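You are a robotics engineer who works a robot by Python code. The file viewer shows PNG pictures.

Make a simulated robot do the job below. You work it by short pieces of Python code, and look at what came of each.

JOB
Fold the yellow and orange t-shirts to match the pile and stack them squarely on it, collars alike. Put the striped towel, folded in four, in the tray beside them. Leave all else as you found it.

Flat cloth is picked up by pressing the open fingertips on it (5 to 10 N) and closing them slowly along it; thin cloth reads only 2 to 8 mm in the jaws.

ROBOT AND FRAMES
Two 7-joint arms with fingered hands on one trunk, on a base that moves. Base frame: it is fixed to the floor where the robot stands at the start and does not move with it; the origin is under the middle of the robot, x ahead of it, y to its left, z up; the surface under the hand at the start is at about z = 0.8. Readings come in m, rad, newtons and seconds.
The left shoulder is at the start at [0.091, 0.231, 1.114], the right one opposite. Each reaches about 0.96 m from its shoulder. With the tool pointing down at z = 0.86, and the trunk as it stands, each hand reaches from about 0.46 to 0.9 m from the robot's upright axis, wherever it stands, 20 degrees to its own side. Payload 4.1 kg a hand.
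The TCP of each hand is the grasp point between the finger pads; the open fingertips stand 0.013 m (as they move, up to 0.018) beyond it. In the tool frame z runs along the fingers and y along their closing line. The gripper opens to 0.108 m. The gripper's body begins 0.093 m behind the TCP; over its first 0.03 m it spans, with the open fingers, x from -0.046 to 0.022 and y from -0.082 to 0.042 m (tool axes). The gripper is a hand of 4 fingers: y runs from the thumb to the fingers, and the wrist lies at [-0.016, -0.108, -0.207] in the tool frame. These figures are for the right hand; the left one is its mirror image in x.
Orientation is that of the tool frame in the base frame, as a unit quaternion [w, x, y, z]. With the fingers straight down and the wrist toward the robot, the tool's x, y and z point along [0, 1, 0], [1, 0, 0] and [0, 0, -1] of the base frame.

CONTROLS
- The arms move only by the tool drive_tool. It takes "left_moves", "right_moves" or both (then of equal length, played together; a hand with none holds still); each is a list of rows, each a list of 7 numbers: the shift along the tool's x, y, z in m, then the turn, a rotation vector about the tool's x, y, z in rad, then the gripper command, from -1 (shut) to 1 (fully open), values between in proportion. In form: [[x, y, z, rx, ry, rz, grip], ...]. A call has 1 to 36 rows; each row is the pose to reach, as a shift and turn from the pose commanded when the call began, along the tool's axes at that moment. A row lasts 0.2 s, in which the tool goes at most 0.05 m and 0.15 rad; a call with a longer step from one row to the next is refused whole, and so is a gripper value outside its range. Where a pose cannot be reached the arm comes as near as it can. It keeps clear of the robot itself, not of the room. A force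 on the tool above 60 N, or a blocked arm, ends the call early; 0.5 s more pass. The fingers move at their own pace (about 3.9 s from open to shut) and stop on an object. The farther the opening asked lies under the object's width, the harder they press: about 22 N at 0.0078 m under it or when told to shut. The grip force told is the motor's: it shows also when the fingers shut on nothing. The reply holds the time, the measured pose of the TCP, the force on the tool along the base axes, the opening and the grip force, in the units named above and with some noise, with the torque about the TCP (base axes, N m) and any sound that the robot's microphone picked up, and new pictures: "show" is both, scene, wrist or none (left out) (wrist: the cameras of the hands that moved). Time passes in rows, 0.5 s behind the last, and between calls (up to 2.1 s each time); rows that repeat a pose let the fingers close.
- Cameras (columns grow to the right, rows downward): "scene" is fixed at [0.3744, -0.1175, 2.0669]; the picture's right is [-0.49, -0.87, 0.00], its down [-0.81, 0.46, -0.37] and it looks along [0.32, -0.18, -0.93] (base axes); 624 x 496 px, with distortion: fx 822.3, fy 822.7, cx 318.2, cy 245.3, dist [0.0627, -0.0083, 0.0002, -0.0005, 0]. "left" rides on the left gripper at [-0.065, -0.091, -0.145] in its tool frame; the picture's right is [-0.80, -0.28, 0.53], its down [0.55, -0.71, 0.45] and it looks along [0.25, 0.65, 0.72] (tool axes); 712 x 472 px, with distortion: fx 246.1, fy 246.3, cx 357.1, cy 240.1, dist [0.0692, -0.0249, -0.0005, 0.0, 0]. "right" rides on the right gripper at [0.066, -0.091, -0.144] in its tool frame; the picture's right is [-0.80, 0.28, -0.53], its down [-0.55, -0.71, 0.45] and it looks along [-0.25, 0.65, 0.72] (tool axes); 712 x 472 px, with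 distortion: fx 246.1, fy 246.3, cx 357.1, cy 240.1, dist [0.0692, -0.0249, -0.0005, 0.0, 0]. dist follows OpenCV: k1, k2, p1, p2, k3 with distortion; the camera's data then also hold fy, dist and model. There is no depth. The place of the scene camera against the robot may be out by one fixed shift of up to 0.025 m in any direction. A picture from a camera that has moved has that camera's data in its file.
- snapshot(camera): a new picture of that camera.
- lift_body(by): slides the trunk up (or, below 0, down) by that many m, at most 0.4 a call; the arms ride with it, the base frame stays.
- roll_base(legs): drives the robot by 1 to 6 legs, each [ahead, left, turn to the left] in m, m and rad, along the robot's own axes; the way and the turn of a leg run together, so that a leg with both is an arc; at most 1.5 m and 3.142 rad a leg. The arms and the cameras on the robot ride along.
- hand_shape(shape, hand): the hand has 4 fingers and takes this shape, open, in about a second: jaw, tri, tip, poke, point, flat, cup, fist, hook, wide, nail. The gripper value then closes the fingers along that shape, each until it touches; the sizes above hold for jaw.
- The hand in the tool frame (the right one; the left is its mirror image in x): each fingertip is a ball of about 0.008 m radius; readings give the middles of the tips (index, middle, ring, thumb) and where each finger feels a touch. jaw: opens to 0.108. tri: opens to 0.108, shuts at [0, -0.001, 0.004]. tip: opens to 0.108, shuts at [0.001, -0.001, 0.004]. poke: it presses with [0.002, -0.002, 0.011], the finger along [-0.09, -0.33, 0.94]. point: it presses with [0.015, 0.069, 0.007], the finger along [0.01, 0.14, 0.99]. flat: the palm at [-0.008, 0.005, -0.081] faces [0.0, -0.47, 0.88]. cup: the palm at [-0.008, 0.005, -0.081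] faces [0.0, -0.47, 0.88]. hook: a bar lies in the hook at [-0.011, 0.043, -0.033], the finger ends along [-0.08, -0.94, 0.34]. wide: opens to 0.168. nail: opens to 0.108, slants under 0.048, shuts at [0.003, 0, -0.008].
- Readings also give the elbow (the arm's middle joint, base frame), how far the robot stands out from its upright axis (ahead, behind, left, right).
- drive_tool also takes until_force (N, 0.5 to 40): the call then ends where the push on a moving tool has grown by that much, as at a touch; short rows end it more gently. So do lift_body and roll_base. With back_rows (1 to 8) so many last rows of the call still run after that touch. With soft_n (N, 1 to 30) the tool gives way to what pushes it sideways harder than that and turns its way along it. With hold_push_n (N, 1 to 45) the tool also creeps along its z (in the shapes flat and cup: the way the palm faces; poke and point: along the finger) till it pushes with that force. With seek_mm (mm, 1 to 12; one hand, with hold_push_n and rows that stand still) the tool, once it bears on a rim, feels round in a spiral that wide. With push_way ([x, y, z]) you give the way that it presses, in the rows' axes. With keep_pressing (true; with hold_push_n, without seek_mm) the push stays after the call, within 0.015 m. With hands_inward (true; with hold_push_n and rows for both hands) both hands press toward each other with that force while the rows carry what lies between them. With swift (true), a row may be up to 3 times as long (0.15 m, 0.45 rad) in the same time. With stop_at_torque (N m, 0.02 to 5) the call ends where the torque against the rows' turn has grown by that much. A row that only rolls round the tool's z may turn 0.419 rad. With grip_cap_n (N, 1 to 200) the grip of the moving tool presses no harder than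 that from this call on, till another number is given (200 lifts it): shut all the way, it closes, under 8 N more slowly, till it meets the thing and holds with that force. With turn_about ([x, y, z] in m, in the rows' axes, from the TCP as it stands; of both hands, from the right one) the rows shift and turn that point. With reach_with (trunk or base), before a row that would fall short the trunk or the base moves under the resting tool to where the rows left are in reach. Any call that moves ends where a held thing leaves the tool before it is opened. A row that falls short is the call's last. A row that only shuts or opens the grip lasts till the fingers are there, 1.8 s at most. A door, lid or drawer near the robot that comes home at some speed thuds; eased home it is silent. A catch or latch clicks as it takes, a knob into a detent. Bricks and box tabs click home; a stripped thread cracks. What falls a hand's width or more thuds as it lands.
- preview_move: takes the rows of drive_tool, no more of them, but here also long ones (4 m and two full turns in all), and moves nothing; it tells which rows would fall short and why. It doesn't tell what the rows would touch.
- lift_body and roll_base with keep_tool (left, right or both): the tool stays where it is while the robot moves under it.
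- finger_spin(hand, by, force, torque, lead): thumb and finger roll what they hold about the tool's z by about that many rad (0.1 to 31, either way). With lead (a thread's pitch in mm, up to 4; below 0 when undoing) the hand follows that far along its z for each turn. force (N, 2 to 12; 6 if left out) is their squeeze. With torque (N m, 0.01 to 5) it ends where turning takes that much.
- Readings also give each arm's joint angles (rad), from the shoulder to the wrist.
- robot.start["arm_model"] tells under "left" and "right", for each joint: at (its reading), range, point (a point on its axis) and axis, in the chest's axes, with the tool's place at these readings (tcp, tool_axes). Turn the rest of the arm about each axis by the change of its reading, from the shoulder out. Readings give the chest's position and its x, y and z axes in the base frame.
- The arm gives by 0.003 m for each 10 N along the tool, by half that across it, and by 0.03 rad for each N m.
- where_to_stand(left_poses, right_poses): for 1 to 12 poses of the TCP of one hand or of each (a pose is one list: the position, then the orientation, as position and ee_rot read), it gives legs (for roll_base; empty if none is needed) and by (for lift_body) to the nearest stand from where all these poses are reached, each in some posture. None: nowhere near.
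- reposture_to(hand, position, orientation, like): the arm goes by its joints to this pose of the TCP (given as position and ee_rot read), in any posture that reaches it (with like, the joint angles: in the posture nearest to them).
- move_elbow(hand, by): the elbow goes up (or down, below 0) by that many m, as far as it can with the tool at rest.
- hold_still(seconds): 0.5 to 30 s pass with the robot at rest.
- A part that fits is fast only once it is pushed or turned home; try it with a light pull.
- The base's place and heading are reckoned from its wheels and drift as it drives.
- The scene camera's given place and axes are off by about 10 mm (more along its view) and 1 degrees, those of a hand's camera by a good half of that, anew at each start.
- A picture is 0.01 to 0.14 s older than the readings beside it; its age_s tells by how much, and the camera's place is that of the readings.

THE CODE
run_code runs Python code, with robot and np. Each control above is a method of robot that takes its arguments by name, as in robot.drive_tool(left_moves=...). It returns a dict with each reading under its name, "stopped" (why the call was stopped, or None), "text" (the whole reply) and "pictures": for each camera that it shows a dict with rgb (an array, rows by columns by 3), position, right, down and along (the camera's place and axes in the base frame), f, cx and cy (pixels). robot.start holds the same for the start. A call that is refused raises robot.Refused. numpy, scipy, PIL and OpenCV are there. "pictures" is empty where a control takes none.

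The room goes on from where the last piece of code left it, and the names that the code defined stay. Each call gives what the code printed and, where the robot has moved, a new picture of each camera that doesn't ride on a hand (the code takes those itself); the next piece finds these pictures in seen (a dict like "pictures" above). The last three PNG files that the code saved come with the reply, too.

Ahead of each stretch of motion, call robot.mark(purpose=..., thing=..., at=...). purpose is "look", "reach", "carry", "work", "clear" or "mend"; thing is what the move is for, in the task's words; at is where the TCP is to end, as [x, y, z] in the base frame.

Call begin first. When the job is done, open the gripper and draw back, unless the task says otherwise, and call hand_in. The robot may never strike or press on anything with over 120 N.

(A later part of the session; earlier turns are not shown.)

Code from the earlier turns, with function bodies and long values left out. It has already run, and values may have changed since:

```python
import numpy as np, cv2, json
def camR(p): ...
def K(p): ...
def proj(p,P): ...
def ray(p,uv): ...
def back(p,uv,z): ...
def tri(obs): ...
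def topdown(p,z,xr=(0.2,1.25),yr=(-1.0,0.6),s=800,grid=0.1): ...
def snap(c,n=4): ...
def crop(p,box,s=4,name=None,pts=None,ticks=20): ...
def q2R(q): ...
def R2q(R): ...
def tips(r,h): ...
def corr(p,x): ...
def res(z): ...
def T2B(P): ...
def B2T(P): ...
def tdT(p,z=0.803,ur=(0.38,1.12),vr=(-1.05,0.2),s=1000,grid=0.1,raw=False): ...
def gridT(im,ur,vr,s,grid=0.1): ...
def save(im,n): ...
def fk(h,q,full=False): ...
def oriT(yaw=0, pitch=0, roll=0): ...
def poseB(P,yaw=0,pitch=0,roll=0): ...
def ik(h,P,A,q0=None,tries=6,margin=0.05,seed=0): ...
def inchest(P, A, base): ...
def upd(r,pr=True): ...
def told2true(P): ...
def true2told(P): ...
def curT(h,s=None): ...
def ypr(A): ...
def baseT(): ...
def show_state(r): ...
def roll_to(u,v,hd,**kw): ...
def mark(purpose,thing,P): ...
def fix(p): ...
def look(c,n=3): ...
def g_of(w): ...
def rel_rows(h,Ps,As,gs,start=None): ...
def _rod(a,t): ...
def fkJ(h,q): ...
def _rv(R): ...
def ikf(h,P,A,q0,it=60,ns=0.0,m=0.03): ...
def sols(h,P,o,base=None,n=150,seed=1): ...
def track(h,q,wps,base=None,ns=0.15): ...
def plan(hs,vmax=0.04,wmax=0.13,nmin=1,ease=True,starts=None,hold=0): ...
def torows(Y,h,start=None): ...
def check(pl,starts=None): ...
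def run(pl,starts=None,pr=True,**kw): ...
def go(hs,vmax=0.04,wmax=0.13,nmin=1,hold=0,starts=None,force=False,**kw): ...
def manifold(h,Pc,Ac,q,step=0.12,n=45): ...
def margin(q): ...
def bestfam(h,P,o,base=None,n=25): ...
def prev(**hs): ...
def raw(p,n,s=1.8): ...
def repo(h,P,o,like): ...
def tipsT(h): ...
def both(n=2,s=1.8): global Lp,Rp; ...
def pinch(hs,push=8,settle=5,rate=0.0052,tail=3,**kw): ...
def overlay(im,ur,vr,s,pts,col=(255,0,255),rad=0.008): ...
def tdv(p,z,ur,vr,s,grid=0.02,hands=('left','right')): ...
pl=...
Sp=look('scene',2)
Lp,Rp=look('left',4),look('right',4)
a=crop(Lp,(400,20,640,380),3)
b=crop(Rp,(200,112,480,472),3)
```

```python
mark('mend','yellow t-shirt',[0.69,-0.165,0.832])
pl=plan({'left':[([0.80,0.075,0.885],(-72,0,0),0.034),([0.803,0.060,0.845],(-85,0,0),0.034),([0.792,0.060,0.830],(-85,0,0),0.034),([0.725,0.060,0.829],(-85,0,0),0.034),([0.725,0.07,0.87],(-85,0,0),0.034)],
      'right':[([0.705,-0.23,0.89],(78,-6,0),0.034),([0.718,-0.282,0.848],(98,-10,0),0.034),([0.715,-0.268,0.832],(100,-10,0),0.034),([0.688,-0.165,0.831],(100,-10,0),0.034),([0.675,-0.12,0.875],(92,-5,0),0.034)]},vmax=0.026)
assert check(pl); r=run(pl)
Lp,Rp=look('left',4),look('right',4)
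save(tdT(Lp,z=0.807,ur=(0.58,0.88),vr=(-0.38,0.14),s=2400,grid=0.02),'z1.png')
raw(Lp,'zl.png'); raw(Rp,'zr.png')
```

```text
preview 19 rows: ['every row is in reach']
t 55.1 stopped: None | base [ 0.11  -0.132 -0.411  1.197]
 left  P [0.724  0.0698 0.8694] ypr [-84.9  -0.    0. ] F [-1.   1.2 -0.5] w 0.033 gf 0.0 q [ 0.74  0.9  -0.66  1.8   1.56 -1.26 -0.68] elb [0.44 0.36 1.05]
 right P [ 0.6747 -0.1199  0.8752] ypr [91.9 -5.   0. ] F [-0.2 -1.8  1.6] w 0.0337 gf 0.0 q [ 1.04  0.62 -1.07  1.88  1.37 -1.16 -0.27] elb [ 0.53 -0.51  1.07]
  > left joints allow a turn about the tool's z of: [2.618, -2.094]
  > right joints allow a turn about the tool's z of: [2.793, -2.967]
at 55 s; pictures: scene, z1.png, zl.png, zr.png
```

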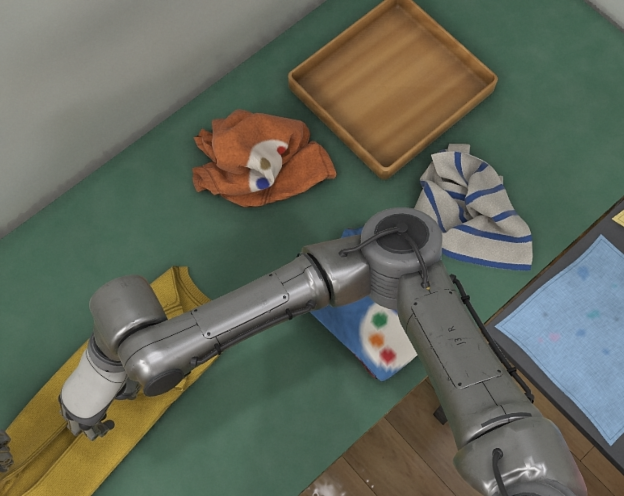

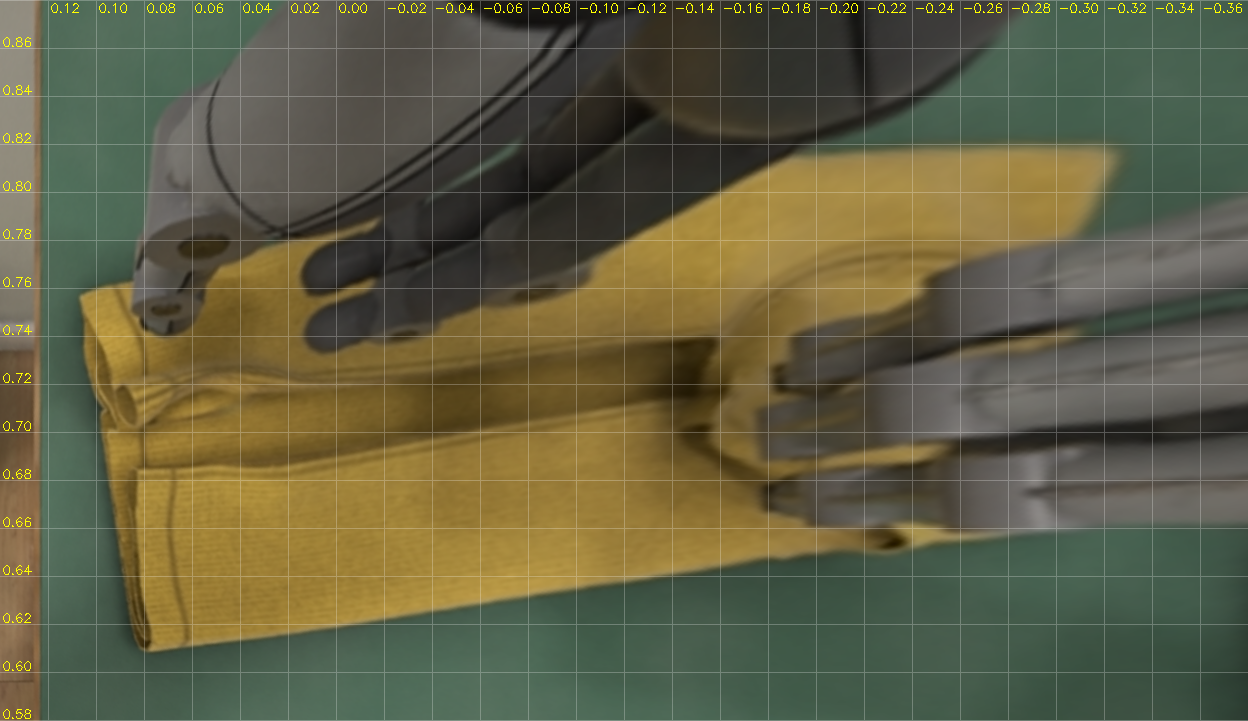

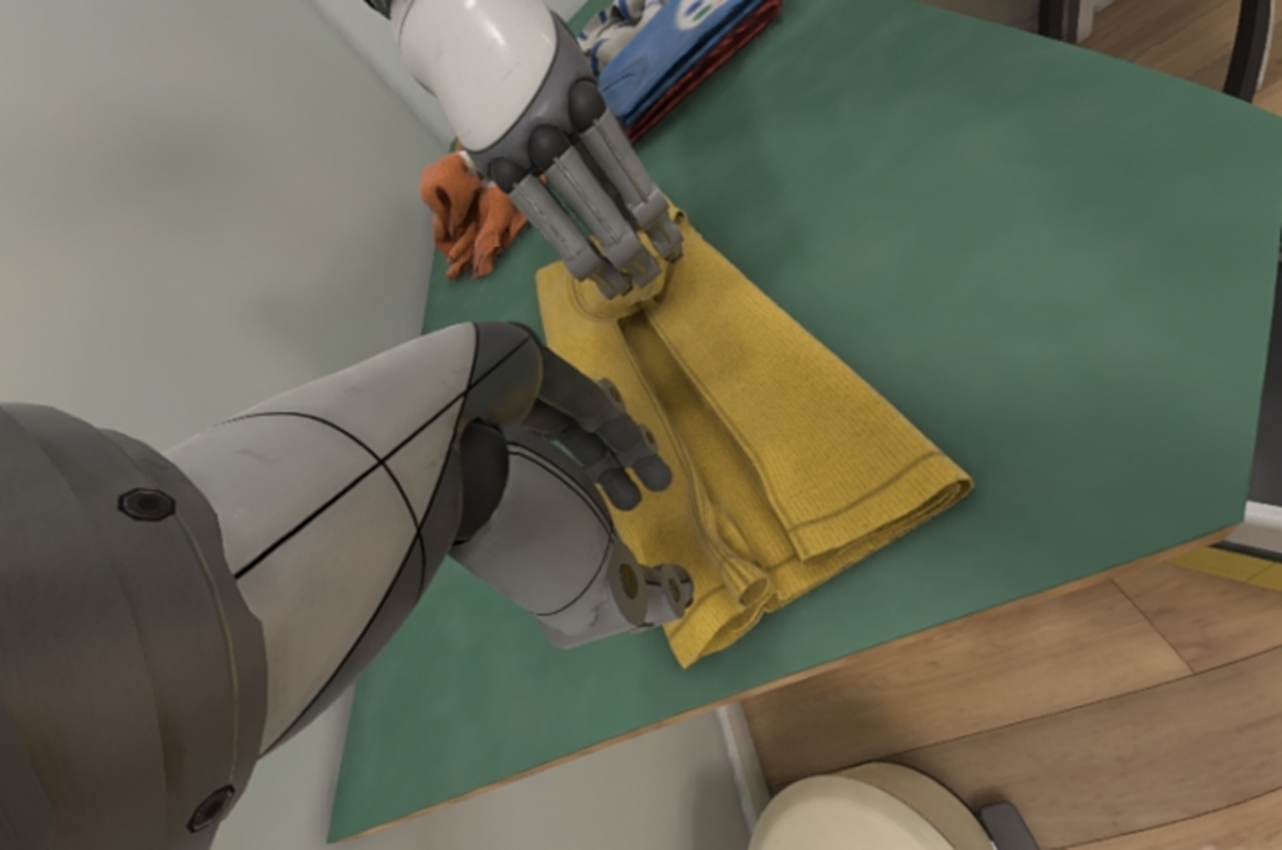

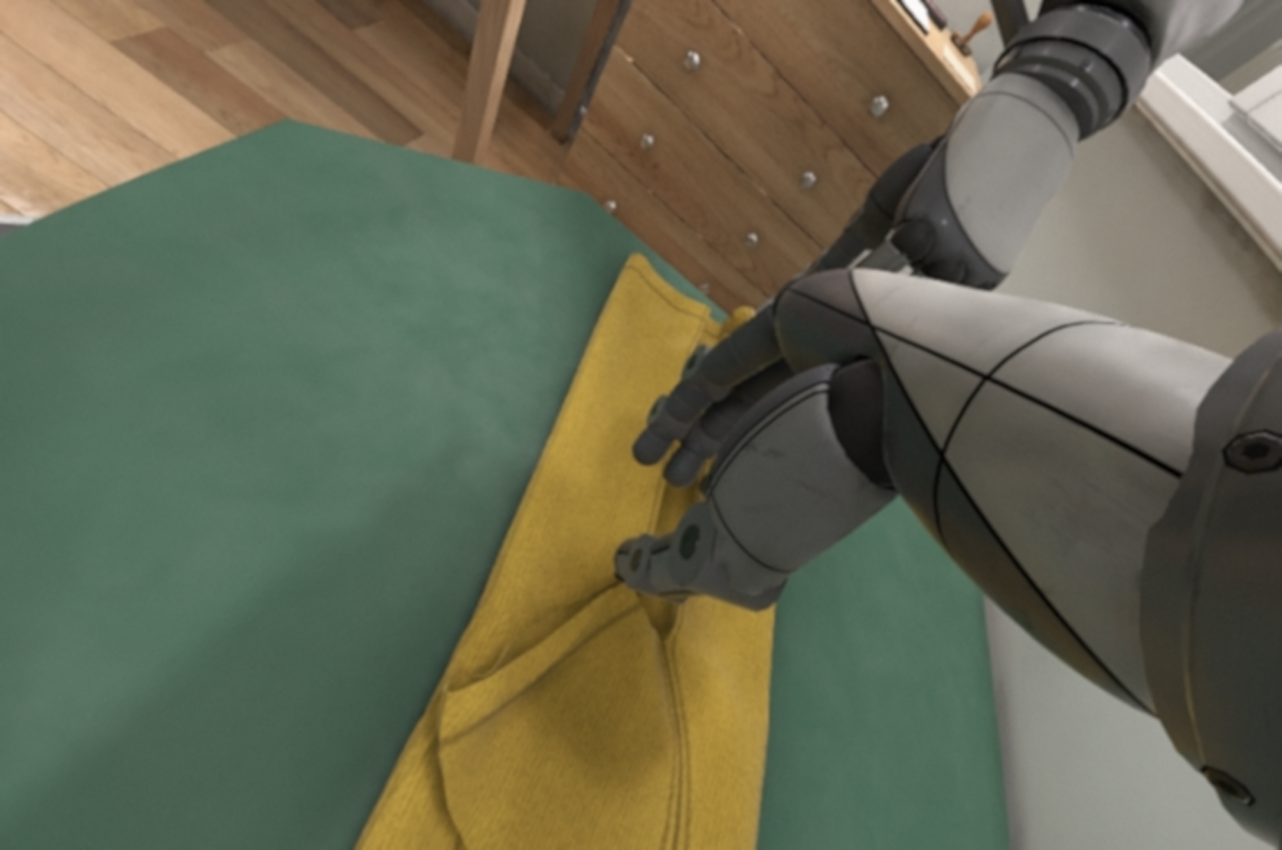

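```python
mark('reach','yellow t-shirt',[0.685,0.055,0.815])
r=go({'left':[([0.733,0.068,0.865],(-82,0,0),0.034),([0.7346,0.0634,0.842],(-81.5,0,0),0.034)],
      'right':[([0.642,0.0,0.872],(97,0,0),0.034),([0.636,0.0477,0.842],(98.5,0,0),0.034)]},vmax=0.035)
Lp,Rp=look('left',3),look('right',3)
a=tdv(Lp,0.809,(0.59,0.79),(-0.06,0.14),3000); b=tdv(Rp,0.809,(0.59,0.79),(-0.06,0.14),3000)
save(np.hstack([a[:600,:600],b[:600,:600]]),'z2.png'); raw(Lp,'zl.png')
```

```text
preview 6 rows: ['every row is in reach']
t 56.9 stopped: None | base [ 0.11  -0.132 -0.411  1.197]
 left  P [0.735  0.0639 0.8422] ypr [-81.8  -0.1  -0.1] F [-0.7  0.3  0. ] w 0.033 gf 0.1 q [ 0.73  0.86 -0.69  1.76  1.5  -1.22 -0.65] elb [0.44 0.35 1.03]
 right P [0.635  0.0476 0.8419] ypr [98.7 -0.2 -0.1] F [-2.1 -0.5  2.2] w 0.0337 gf 0.0 q [ 1.08  0.26 -1.16  1.66  1.26 -1.07 -0.27] elb [ 0.54 -0.38  1.04]
  > left joints allow a turn about the tool's z of: [2.269, -1.396]
  > right joints allow a turn about the tool's z of: [2.094, -1.222]
at 57 s; pictures: scene, z2.png, zl.png
```

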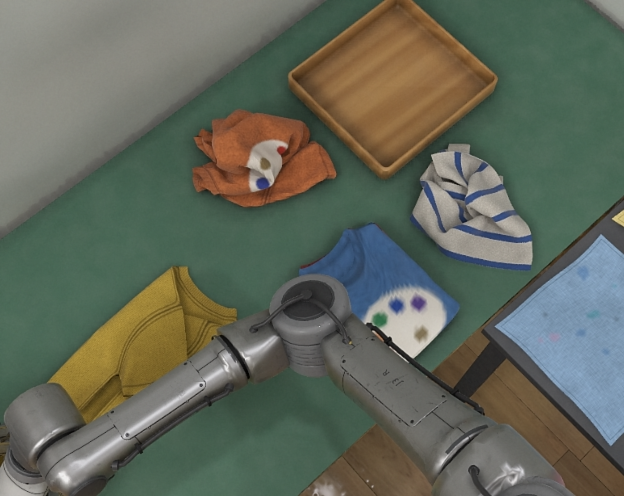

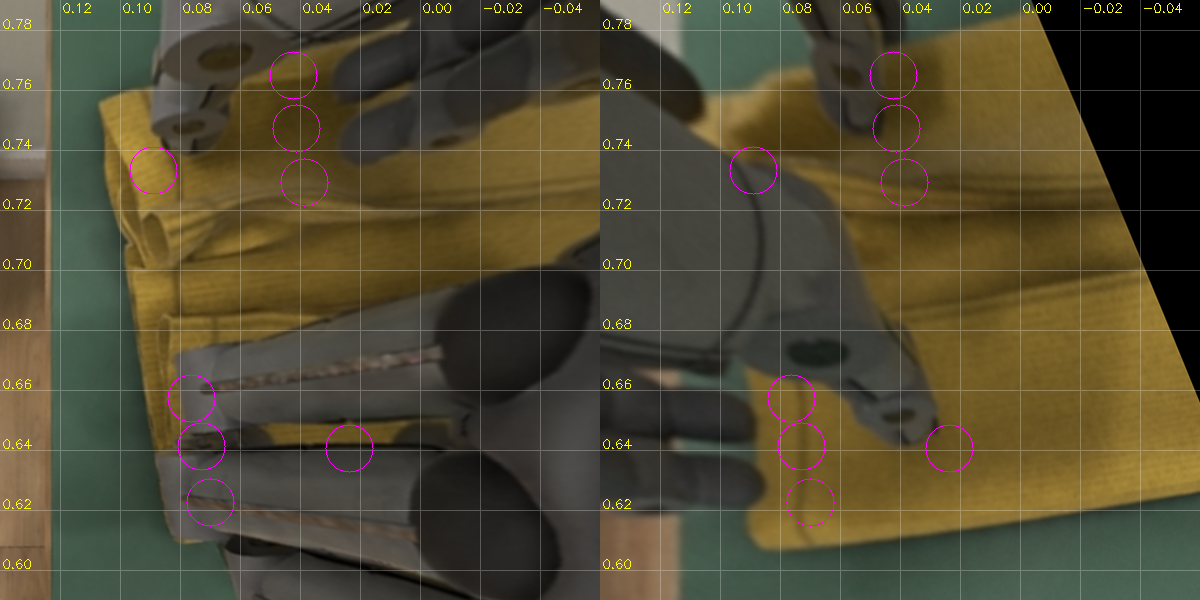

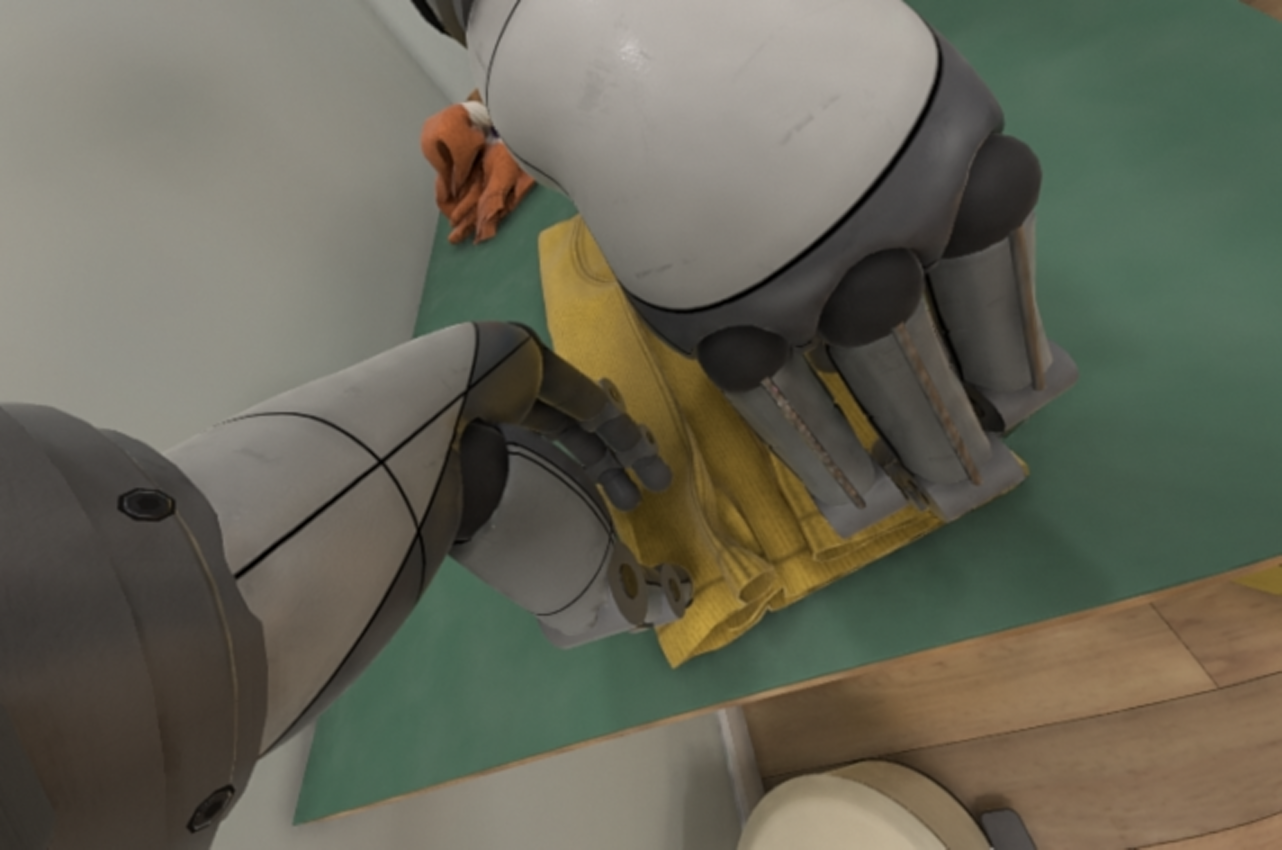

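```python
mark('work','yellow t-shirt',[0.685,0.04,0.815])
r=pinch({'left':(0.022,1),'right':(0.022,-1)},settle=4)
both()
Sp=look('scene',2); save(tdT(Sp,z=0.806,ur=(0.60,0.9),vr=(-0.40,0.12),s=2400,grid=0.02),'zs.png')
```

```text
t 61.0 stopped: None | base [ 0.11  -0.132 -0.411  1.197]
 left  P [0.7377 0.0485 0.8156] ypr [-81.7   0.    0.1] F [-2.2  2.2  9. ] w 0.0102 gf 21.8 q [ 0.72  0.8  -0.72  1.71  1.46 -1.18 -0.67] elb [0.44 0.34 1.02]
 right P [0.6373 0.0332 0.8153] ypr [98.7 -0.1 -0.3] F [-0.6  2.1  8.9] w 0.0096 gf 22.1 q [ 1.04  0.28 -1.18  1.64  1.25 -1.04 -0.32] elb [ 0.53 -0.39  1.02]
  > left_mean force: [-1.51, 2.68, 8.64]
  > right_mean force: [-0.73, 2.38, 8.54]
  > left joints allow a turn about the tool's z of: [2.269, -1.396]
  > right joints allow a turn about the tool's z of: [2.094, -1.222]
at 61 s; pictures: scene, zl.png, zr.png, zs.png
```

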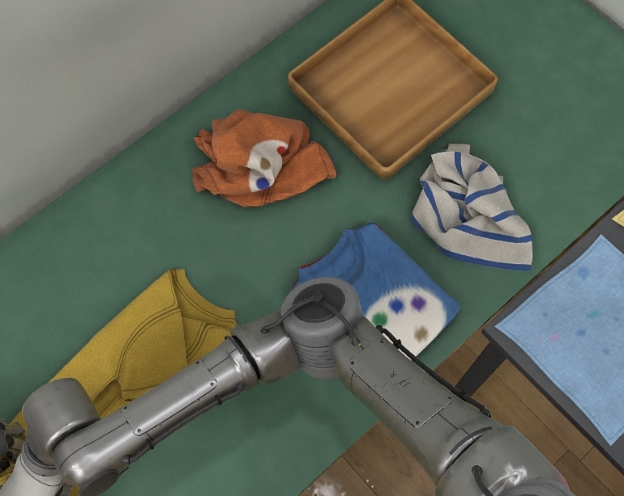

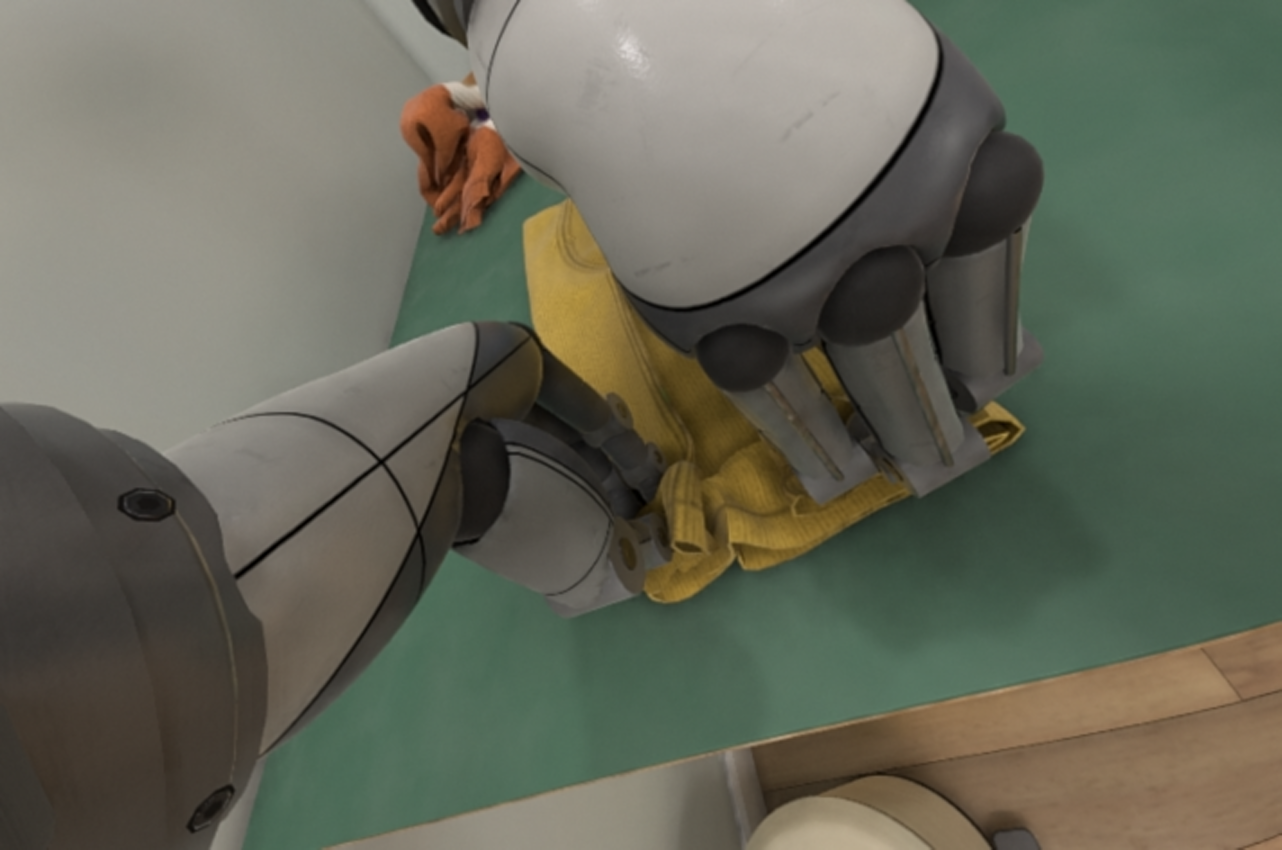

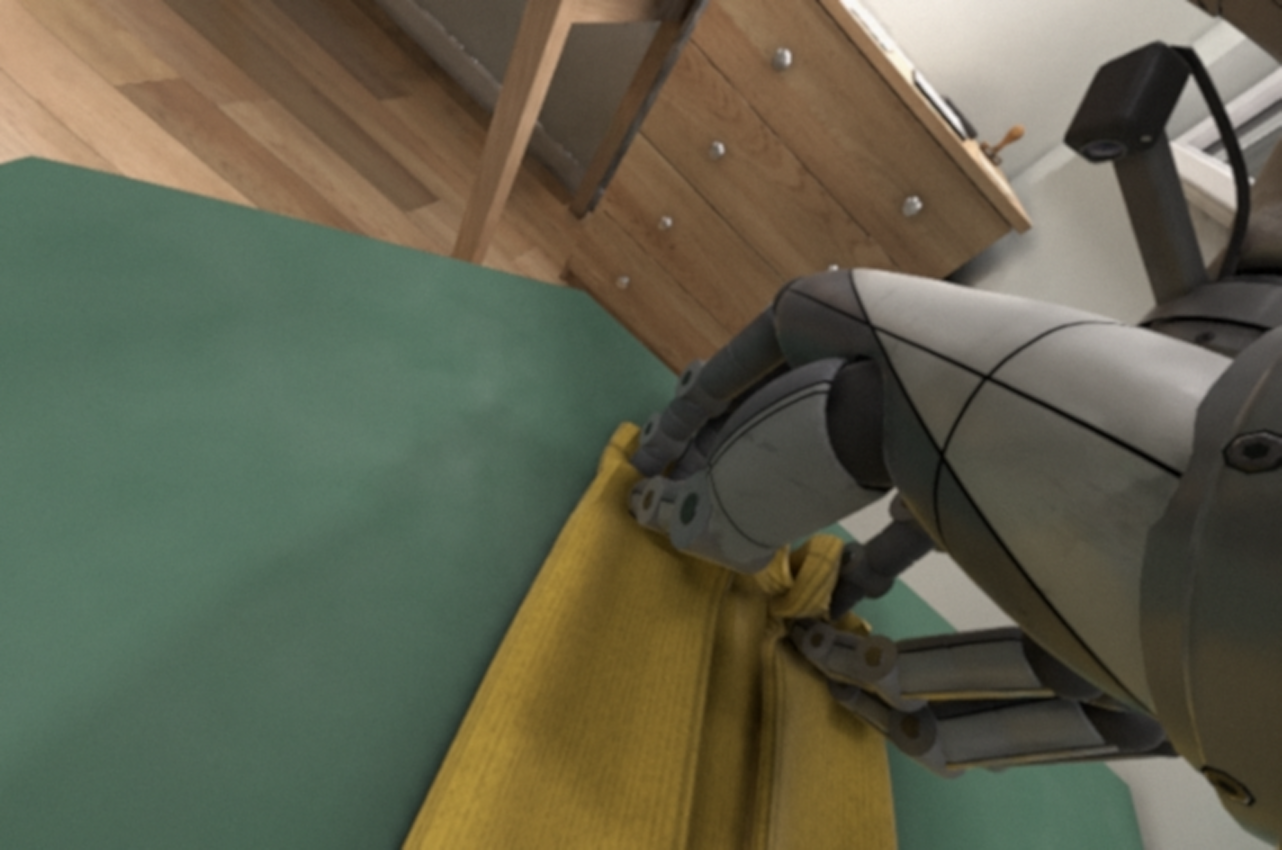

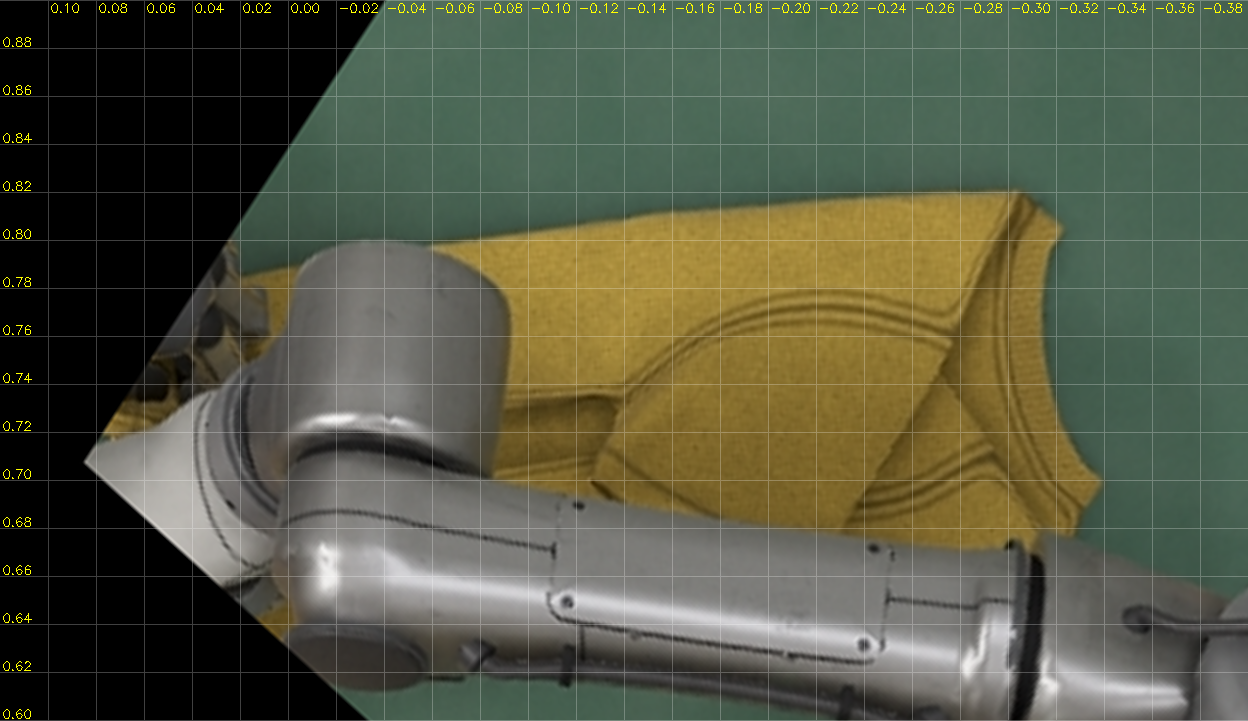

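```python
C=np.array([0.7515,-0.3307]); ang=np.radians(8.9); av=np.array([-np.sin(ang),np.cos(ang)]); bv=np.array([np.cos(ang),np.sin(ang)])
def SW(s,w,z): return list(C+s*av+w*bv)+[z]
arc=[(0.366,0.848,0.3,0),(0.318,0.922,1,0.1),(0.238,0.962,1,0.4),(0.158,0.935,1,0.7),(0.102,0.88,1,0.95),(0.083,0.840,1,1)]
mark('work','yellow t-shirt',SW(0.08,0,0.84))
pl=plan({'left':[(SW(s,0.045+0.011*k,z),(-81.3,-20*p,0),0) for s,z,k,p in arc],
         'right':[(SW(s,-0.0564-0.0056*k,z),(98.8,20*p,0),0) for s,z,k,p in arc]},vmax=0.028)
assert check(pl); r=run(pl)
both()
Sp=look('scene',2); save(tdT(Sp,z=0.81,ur=(0.60,0.9),vr=(-0.40,0.12),s=2400,grid=0.02),'zs.png')
```

```text
preview 17 rows: ['every row is in reach']
t 66.0 stopped: None | base [ 0.11  -0.132 -0.411  1.198]
 left  P [ 0.7942 -0.2406  0.8351] ypr [-81.2 -20.    0. ] F [-1.  -0.4  1. ] w 0.004 gf 22.0 q [ 1.25  0.11 -1.06  1.01  1.23 -1.31 -0.37] elb [0.56 0.04 1.08]
 right P [ 0.6784 -0.2591  0.8361] ypr [98.7 19.9  0.5] F [-0.4 -0.9  3.3] w 0.0036 gf 22.2 q [ 0.68  0.81 -0.69  1.72  1.9  -1.16 -1.08] elb [ 0.43 -0.61  1.01]
  > left joints allow a turn about the tool's z of: [0.349, -1.222]
  > right joints allow a turn about the tool's z of: [2.618, -1.222]
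at 67 s; pictures: scene, zl.png, zr.png, zs.png
```

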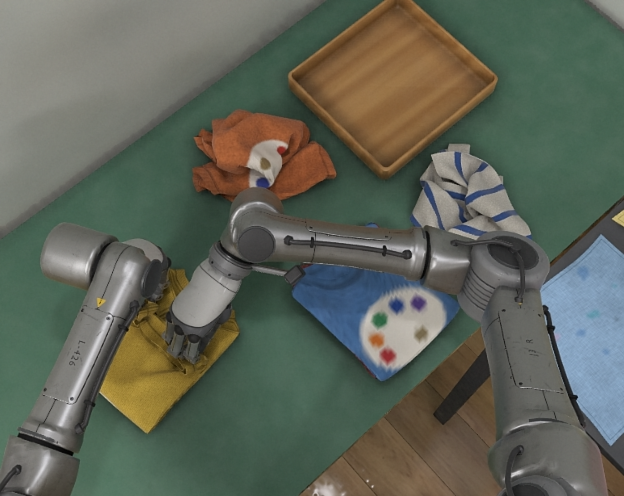

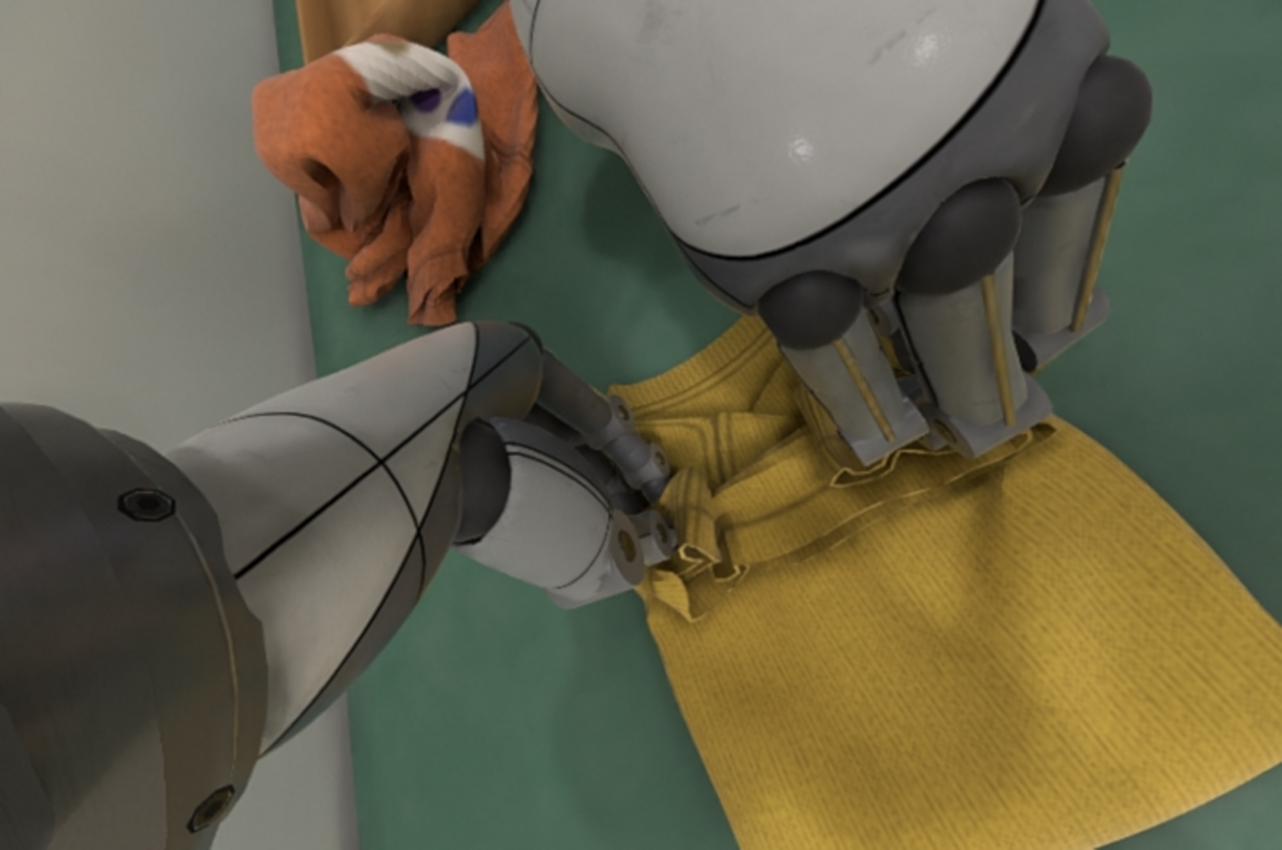

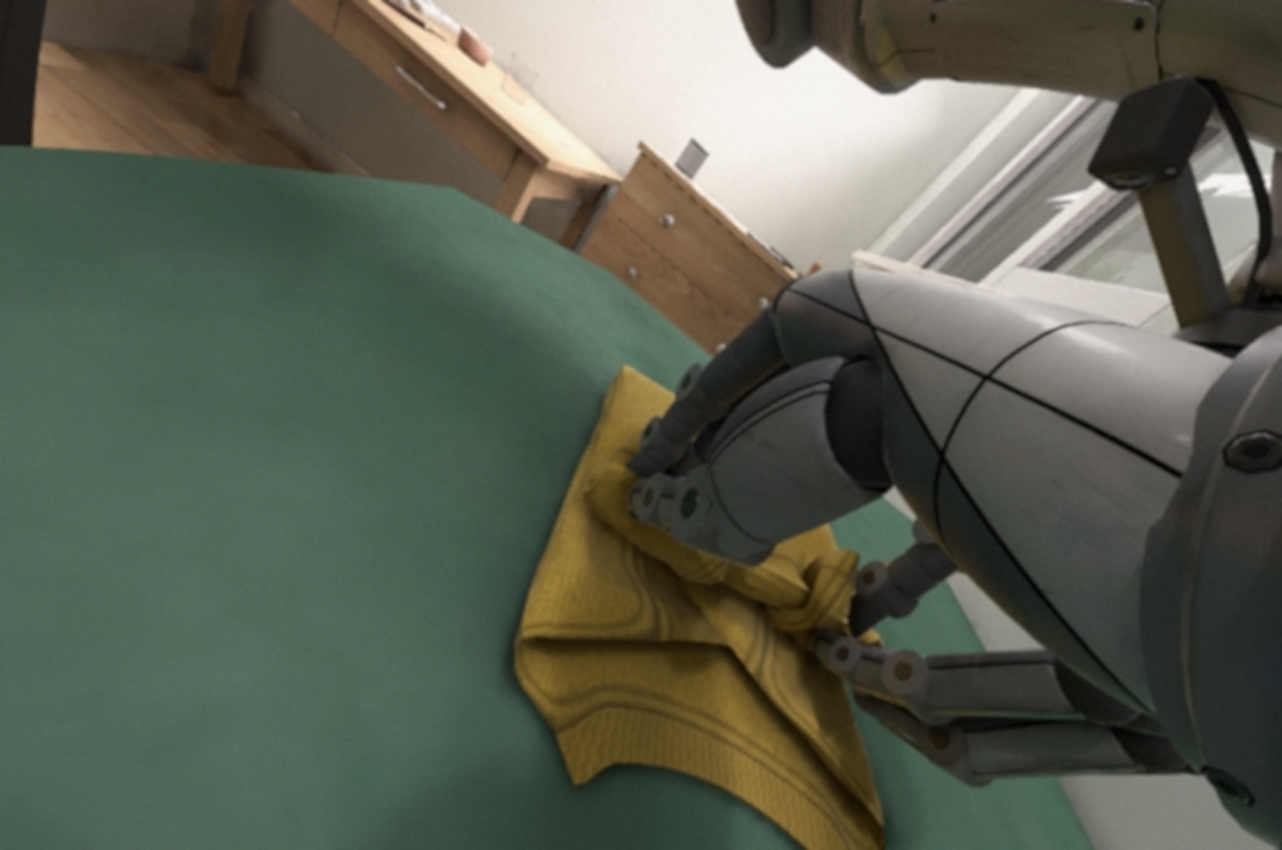

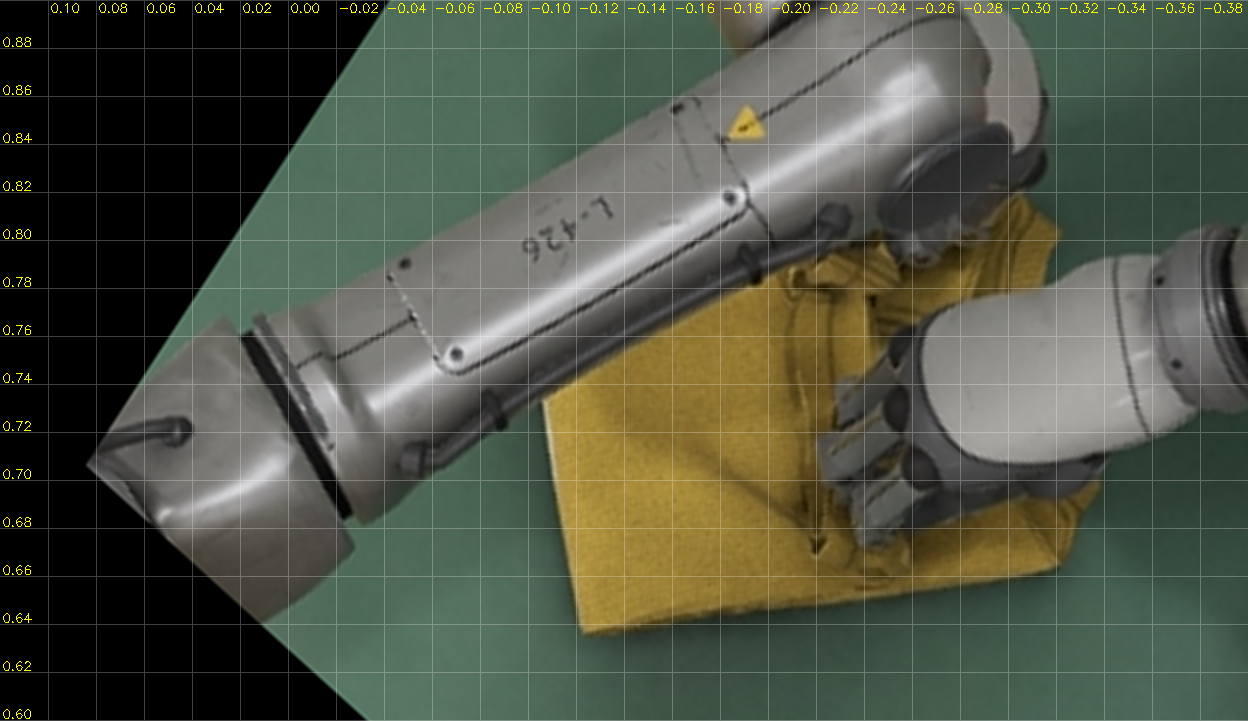

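```python
mark('clear','yellow t-shirt',SW(0.10,0,0.88))
pl=plan({'left':[(SW(0.072,0.056,0.841),(-81.3,-6,0),0.02),(SW(0.064,0.056,0.848),(-81.3,0,0),0.034),(SW(0.075,0.056,0.88),(-81.3,0,0),0.034),(SW(0.125,0.05,0.885),(-81.3,0,0),0.034)],
         'right':[(SW(0.072,-0.062,0.841),(98.8,6,0),0.02),(SW(0.064,-0.062,0.848),(98.8,0,0),0.034),(SW(0.075,-0.062,0.88),(98.8,0,0),0.034),(SW(0.125,-0.06,0.885),(98.8,0,0),0.034)]},vmax=0.025)
assert check(pl); r=run(pl)
both(3)
Sp=look('scene',2); save(tdT(Sp,z=0.815,ur=(0.60,0.9),vr=(-0.40,0.12),s=2400,grid=0.02),'zs.png')
```

```text
preview 10 rows: ['every row is in reach']
t 69.9 stopped: None | base [ 0.11  -0.132 -0.411  1.198]
 left  P [ 0.7811 -0.1999  0.8851] ypr [-81.4  -0.1   0.1] F [-1.1  0.1 -0.8] w 0.0317 gf 0.1 q [ 1.06  0.39 -0.89  1.48  1.28 -1.18 -0.34] elb [0.54 0.16 1.05]
 right P [ 0.6724 -0.2174  0.8851] ypr [98.8  0.4  0. ] F [0.3 0.6 2. ] w 0.03 gf 0.0 q [ 0.91  0.8  -0.88  1.92  1.59 -1.22 -0.61] elb [ 0.48 -0.58  1.06]
  > left joints allow a turn about the tool's z of: [1.047, -1.222]
  > right joints allow a turn about the tool's z of: [2.094, -1.222]
at 70 s; pictures: scene, zl.png, zr.png, zs.png
```

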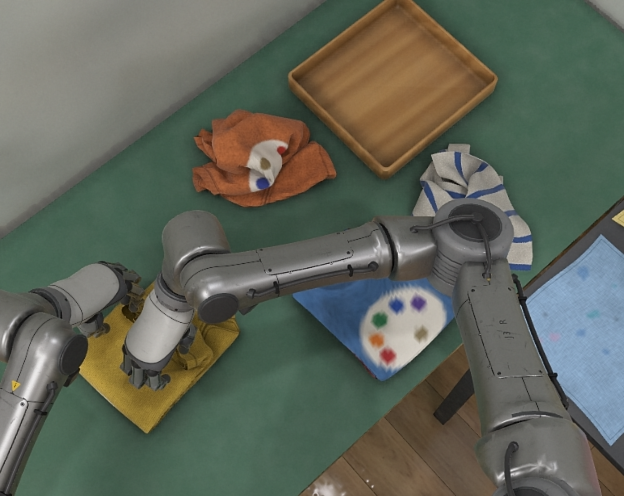

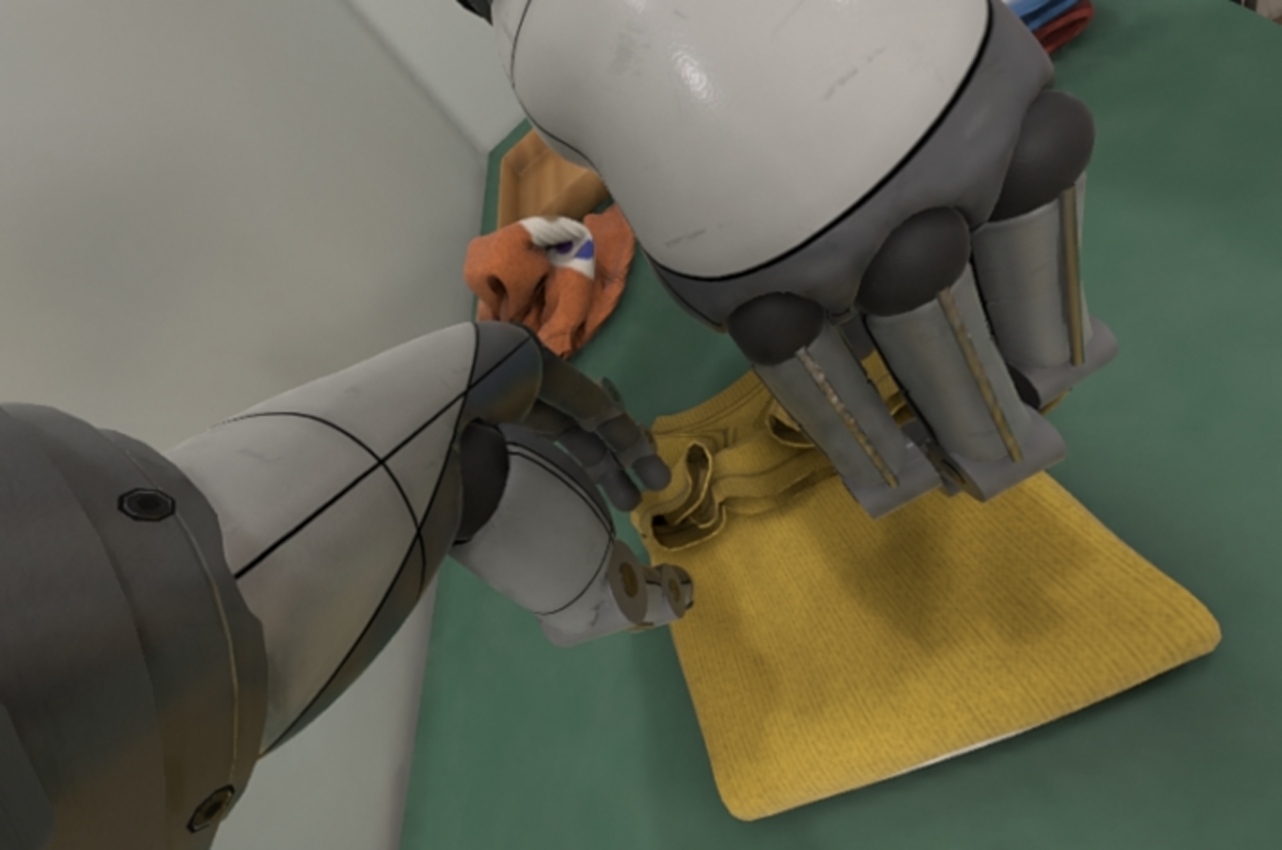

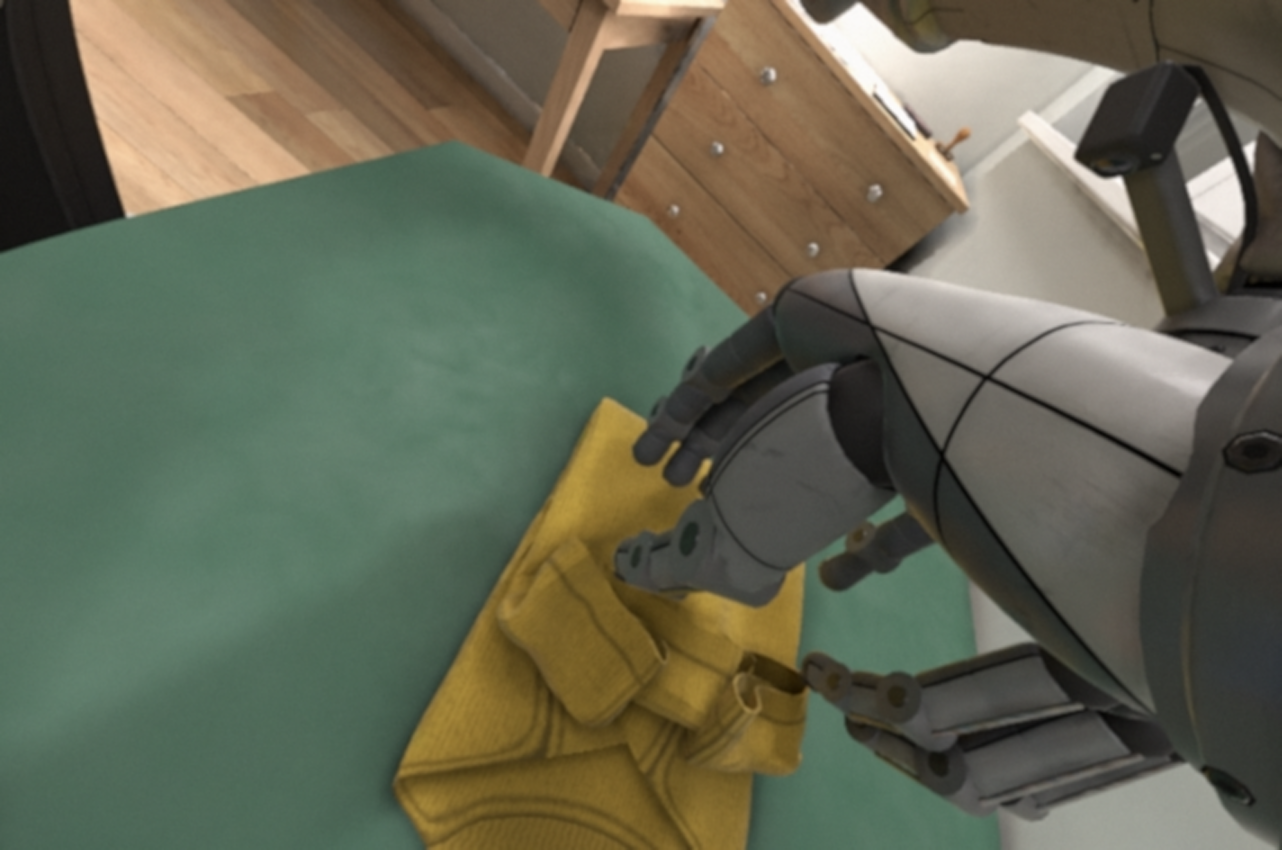

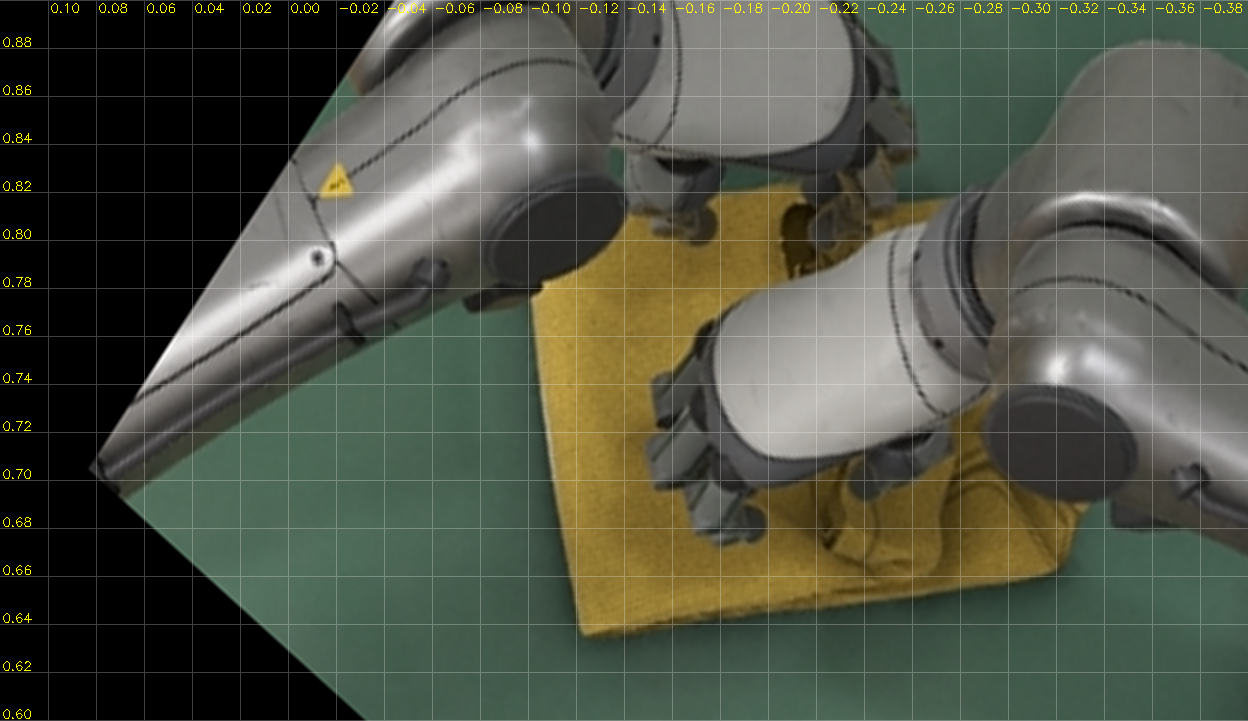

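```python
mark('work','yellow t-shirt',SW(0.04,0,0.845))
path=[(0.140,0.850),(0.130,0.829),(0.105,0.831),(0.07,0.842),(0.035,0.831),(0.018,0.827),(0.02,0.875)]
pl=plan({'left':[(SW(s+0.024,0.047,zb+0.0165),(-81.3,-10,0),0.034) for s,zb in path],
         'right':[(SW(s+0.024,-0.055,zb+0.0155),(98.8,10,0),0.034) for s,zb in path]},vmax=0.02)
assert check(pl); r=run(pl)
both(3)
Sp=look('scene',2); save(tdT(Sp,z=0.815,ur=(0.60,0.9),vr=(-0.40,0.12),s=2400,grid=0.02),'zs.png')
```

```text
preview 13 rows: ['every row is in reach']
t 72.9 stopped: None | base [ 0.11  -0.132 -0.411  1.199]
 left  P [ 0.7918 -0.2799  0.8922] ypr [-81.3 -10.   -0.2] F [-0.3  0.7 -1.4] w 0.0317 gf 0.1 q [ 1.26  0.15 -0.98  1.14  1.27 -1.25 -0.32] elb [0.56 0.05 1.1 ]
 right P [ 0.69   -0.2955  0.8909] ypr [98.8  9.6 -0.3] F [ 0.1 -0.3  0.7] w 0.03 gf 0.0 q [ 0.8   0.92 -0.72  1.81  1.84 -1.23 -0.92] elb [ 0.44 -0.63  1.07]
  > left joints allow a turn about the tool's z of: [0.349, -1.396]
  > right joints allow a turn about the tool's z of: [2.618, -1.222]
at 73 s; pictures: scene, zl.png, zr.png, zs.png
```

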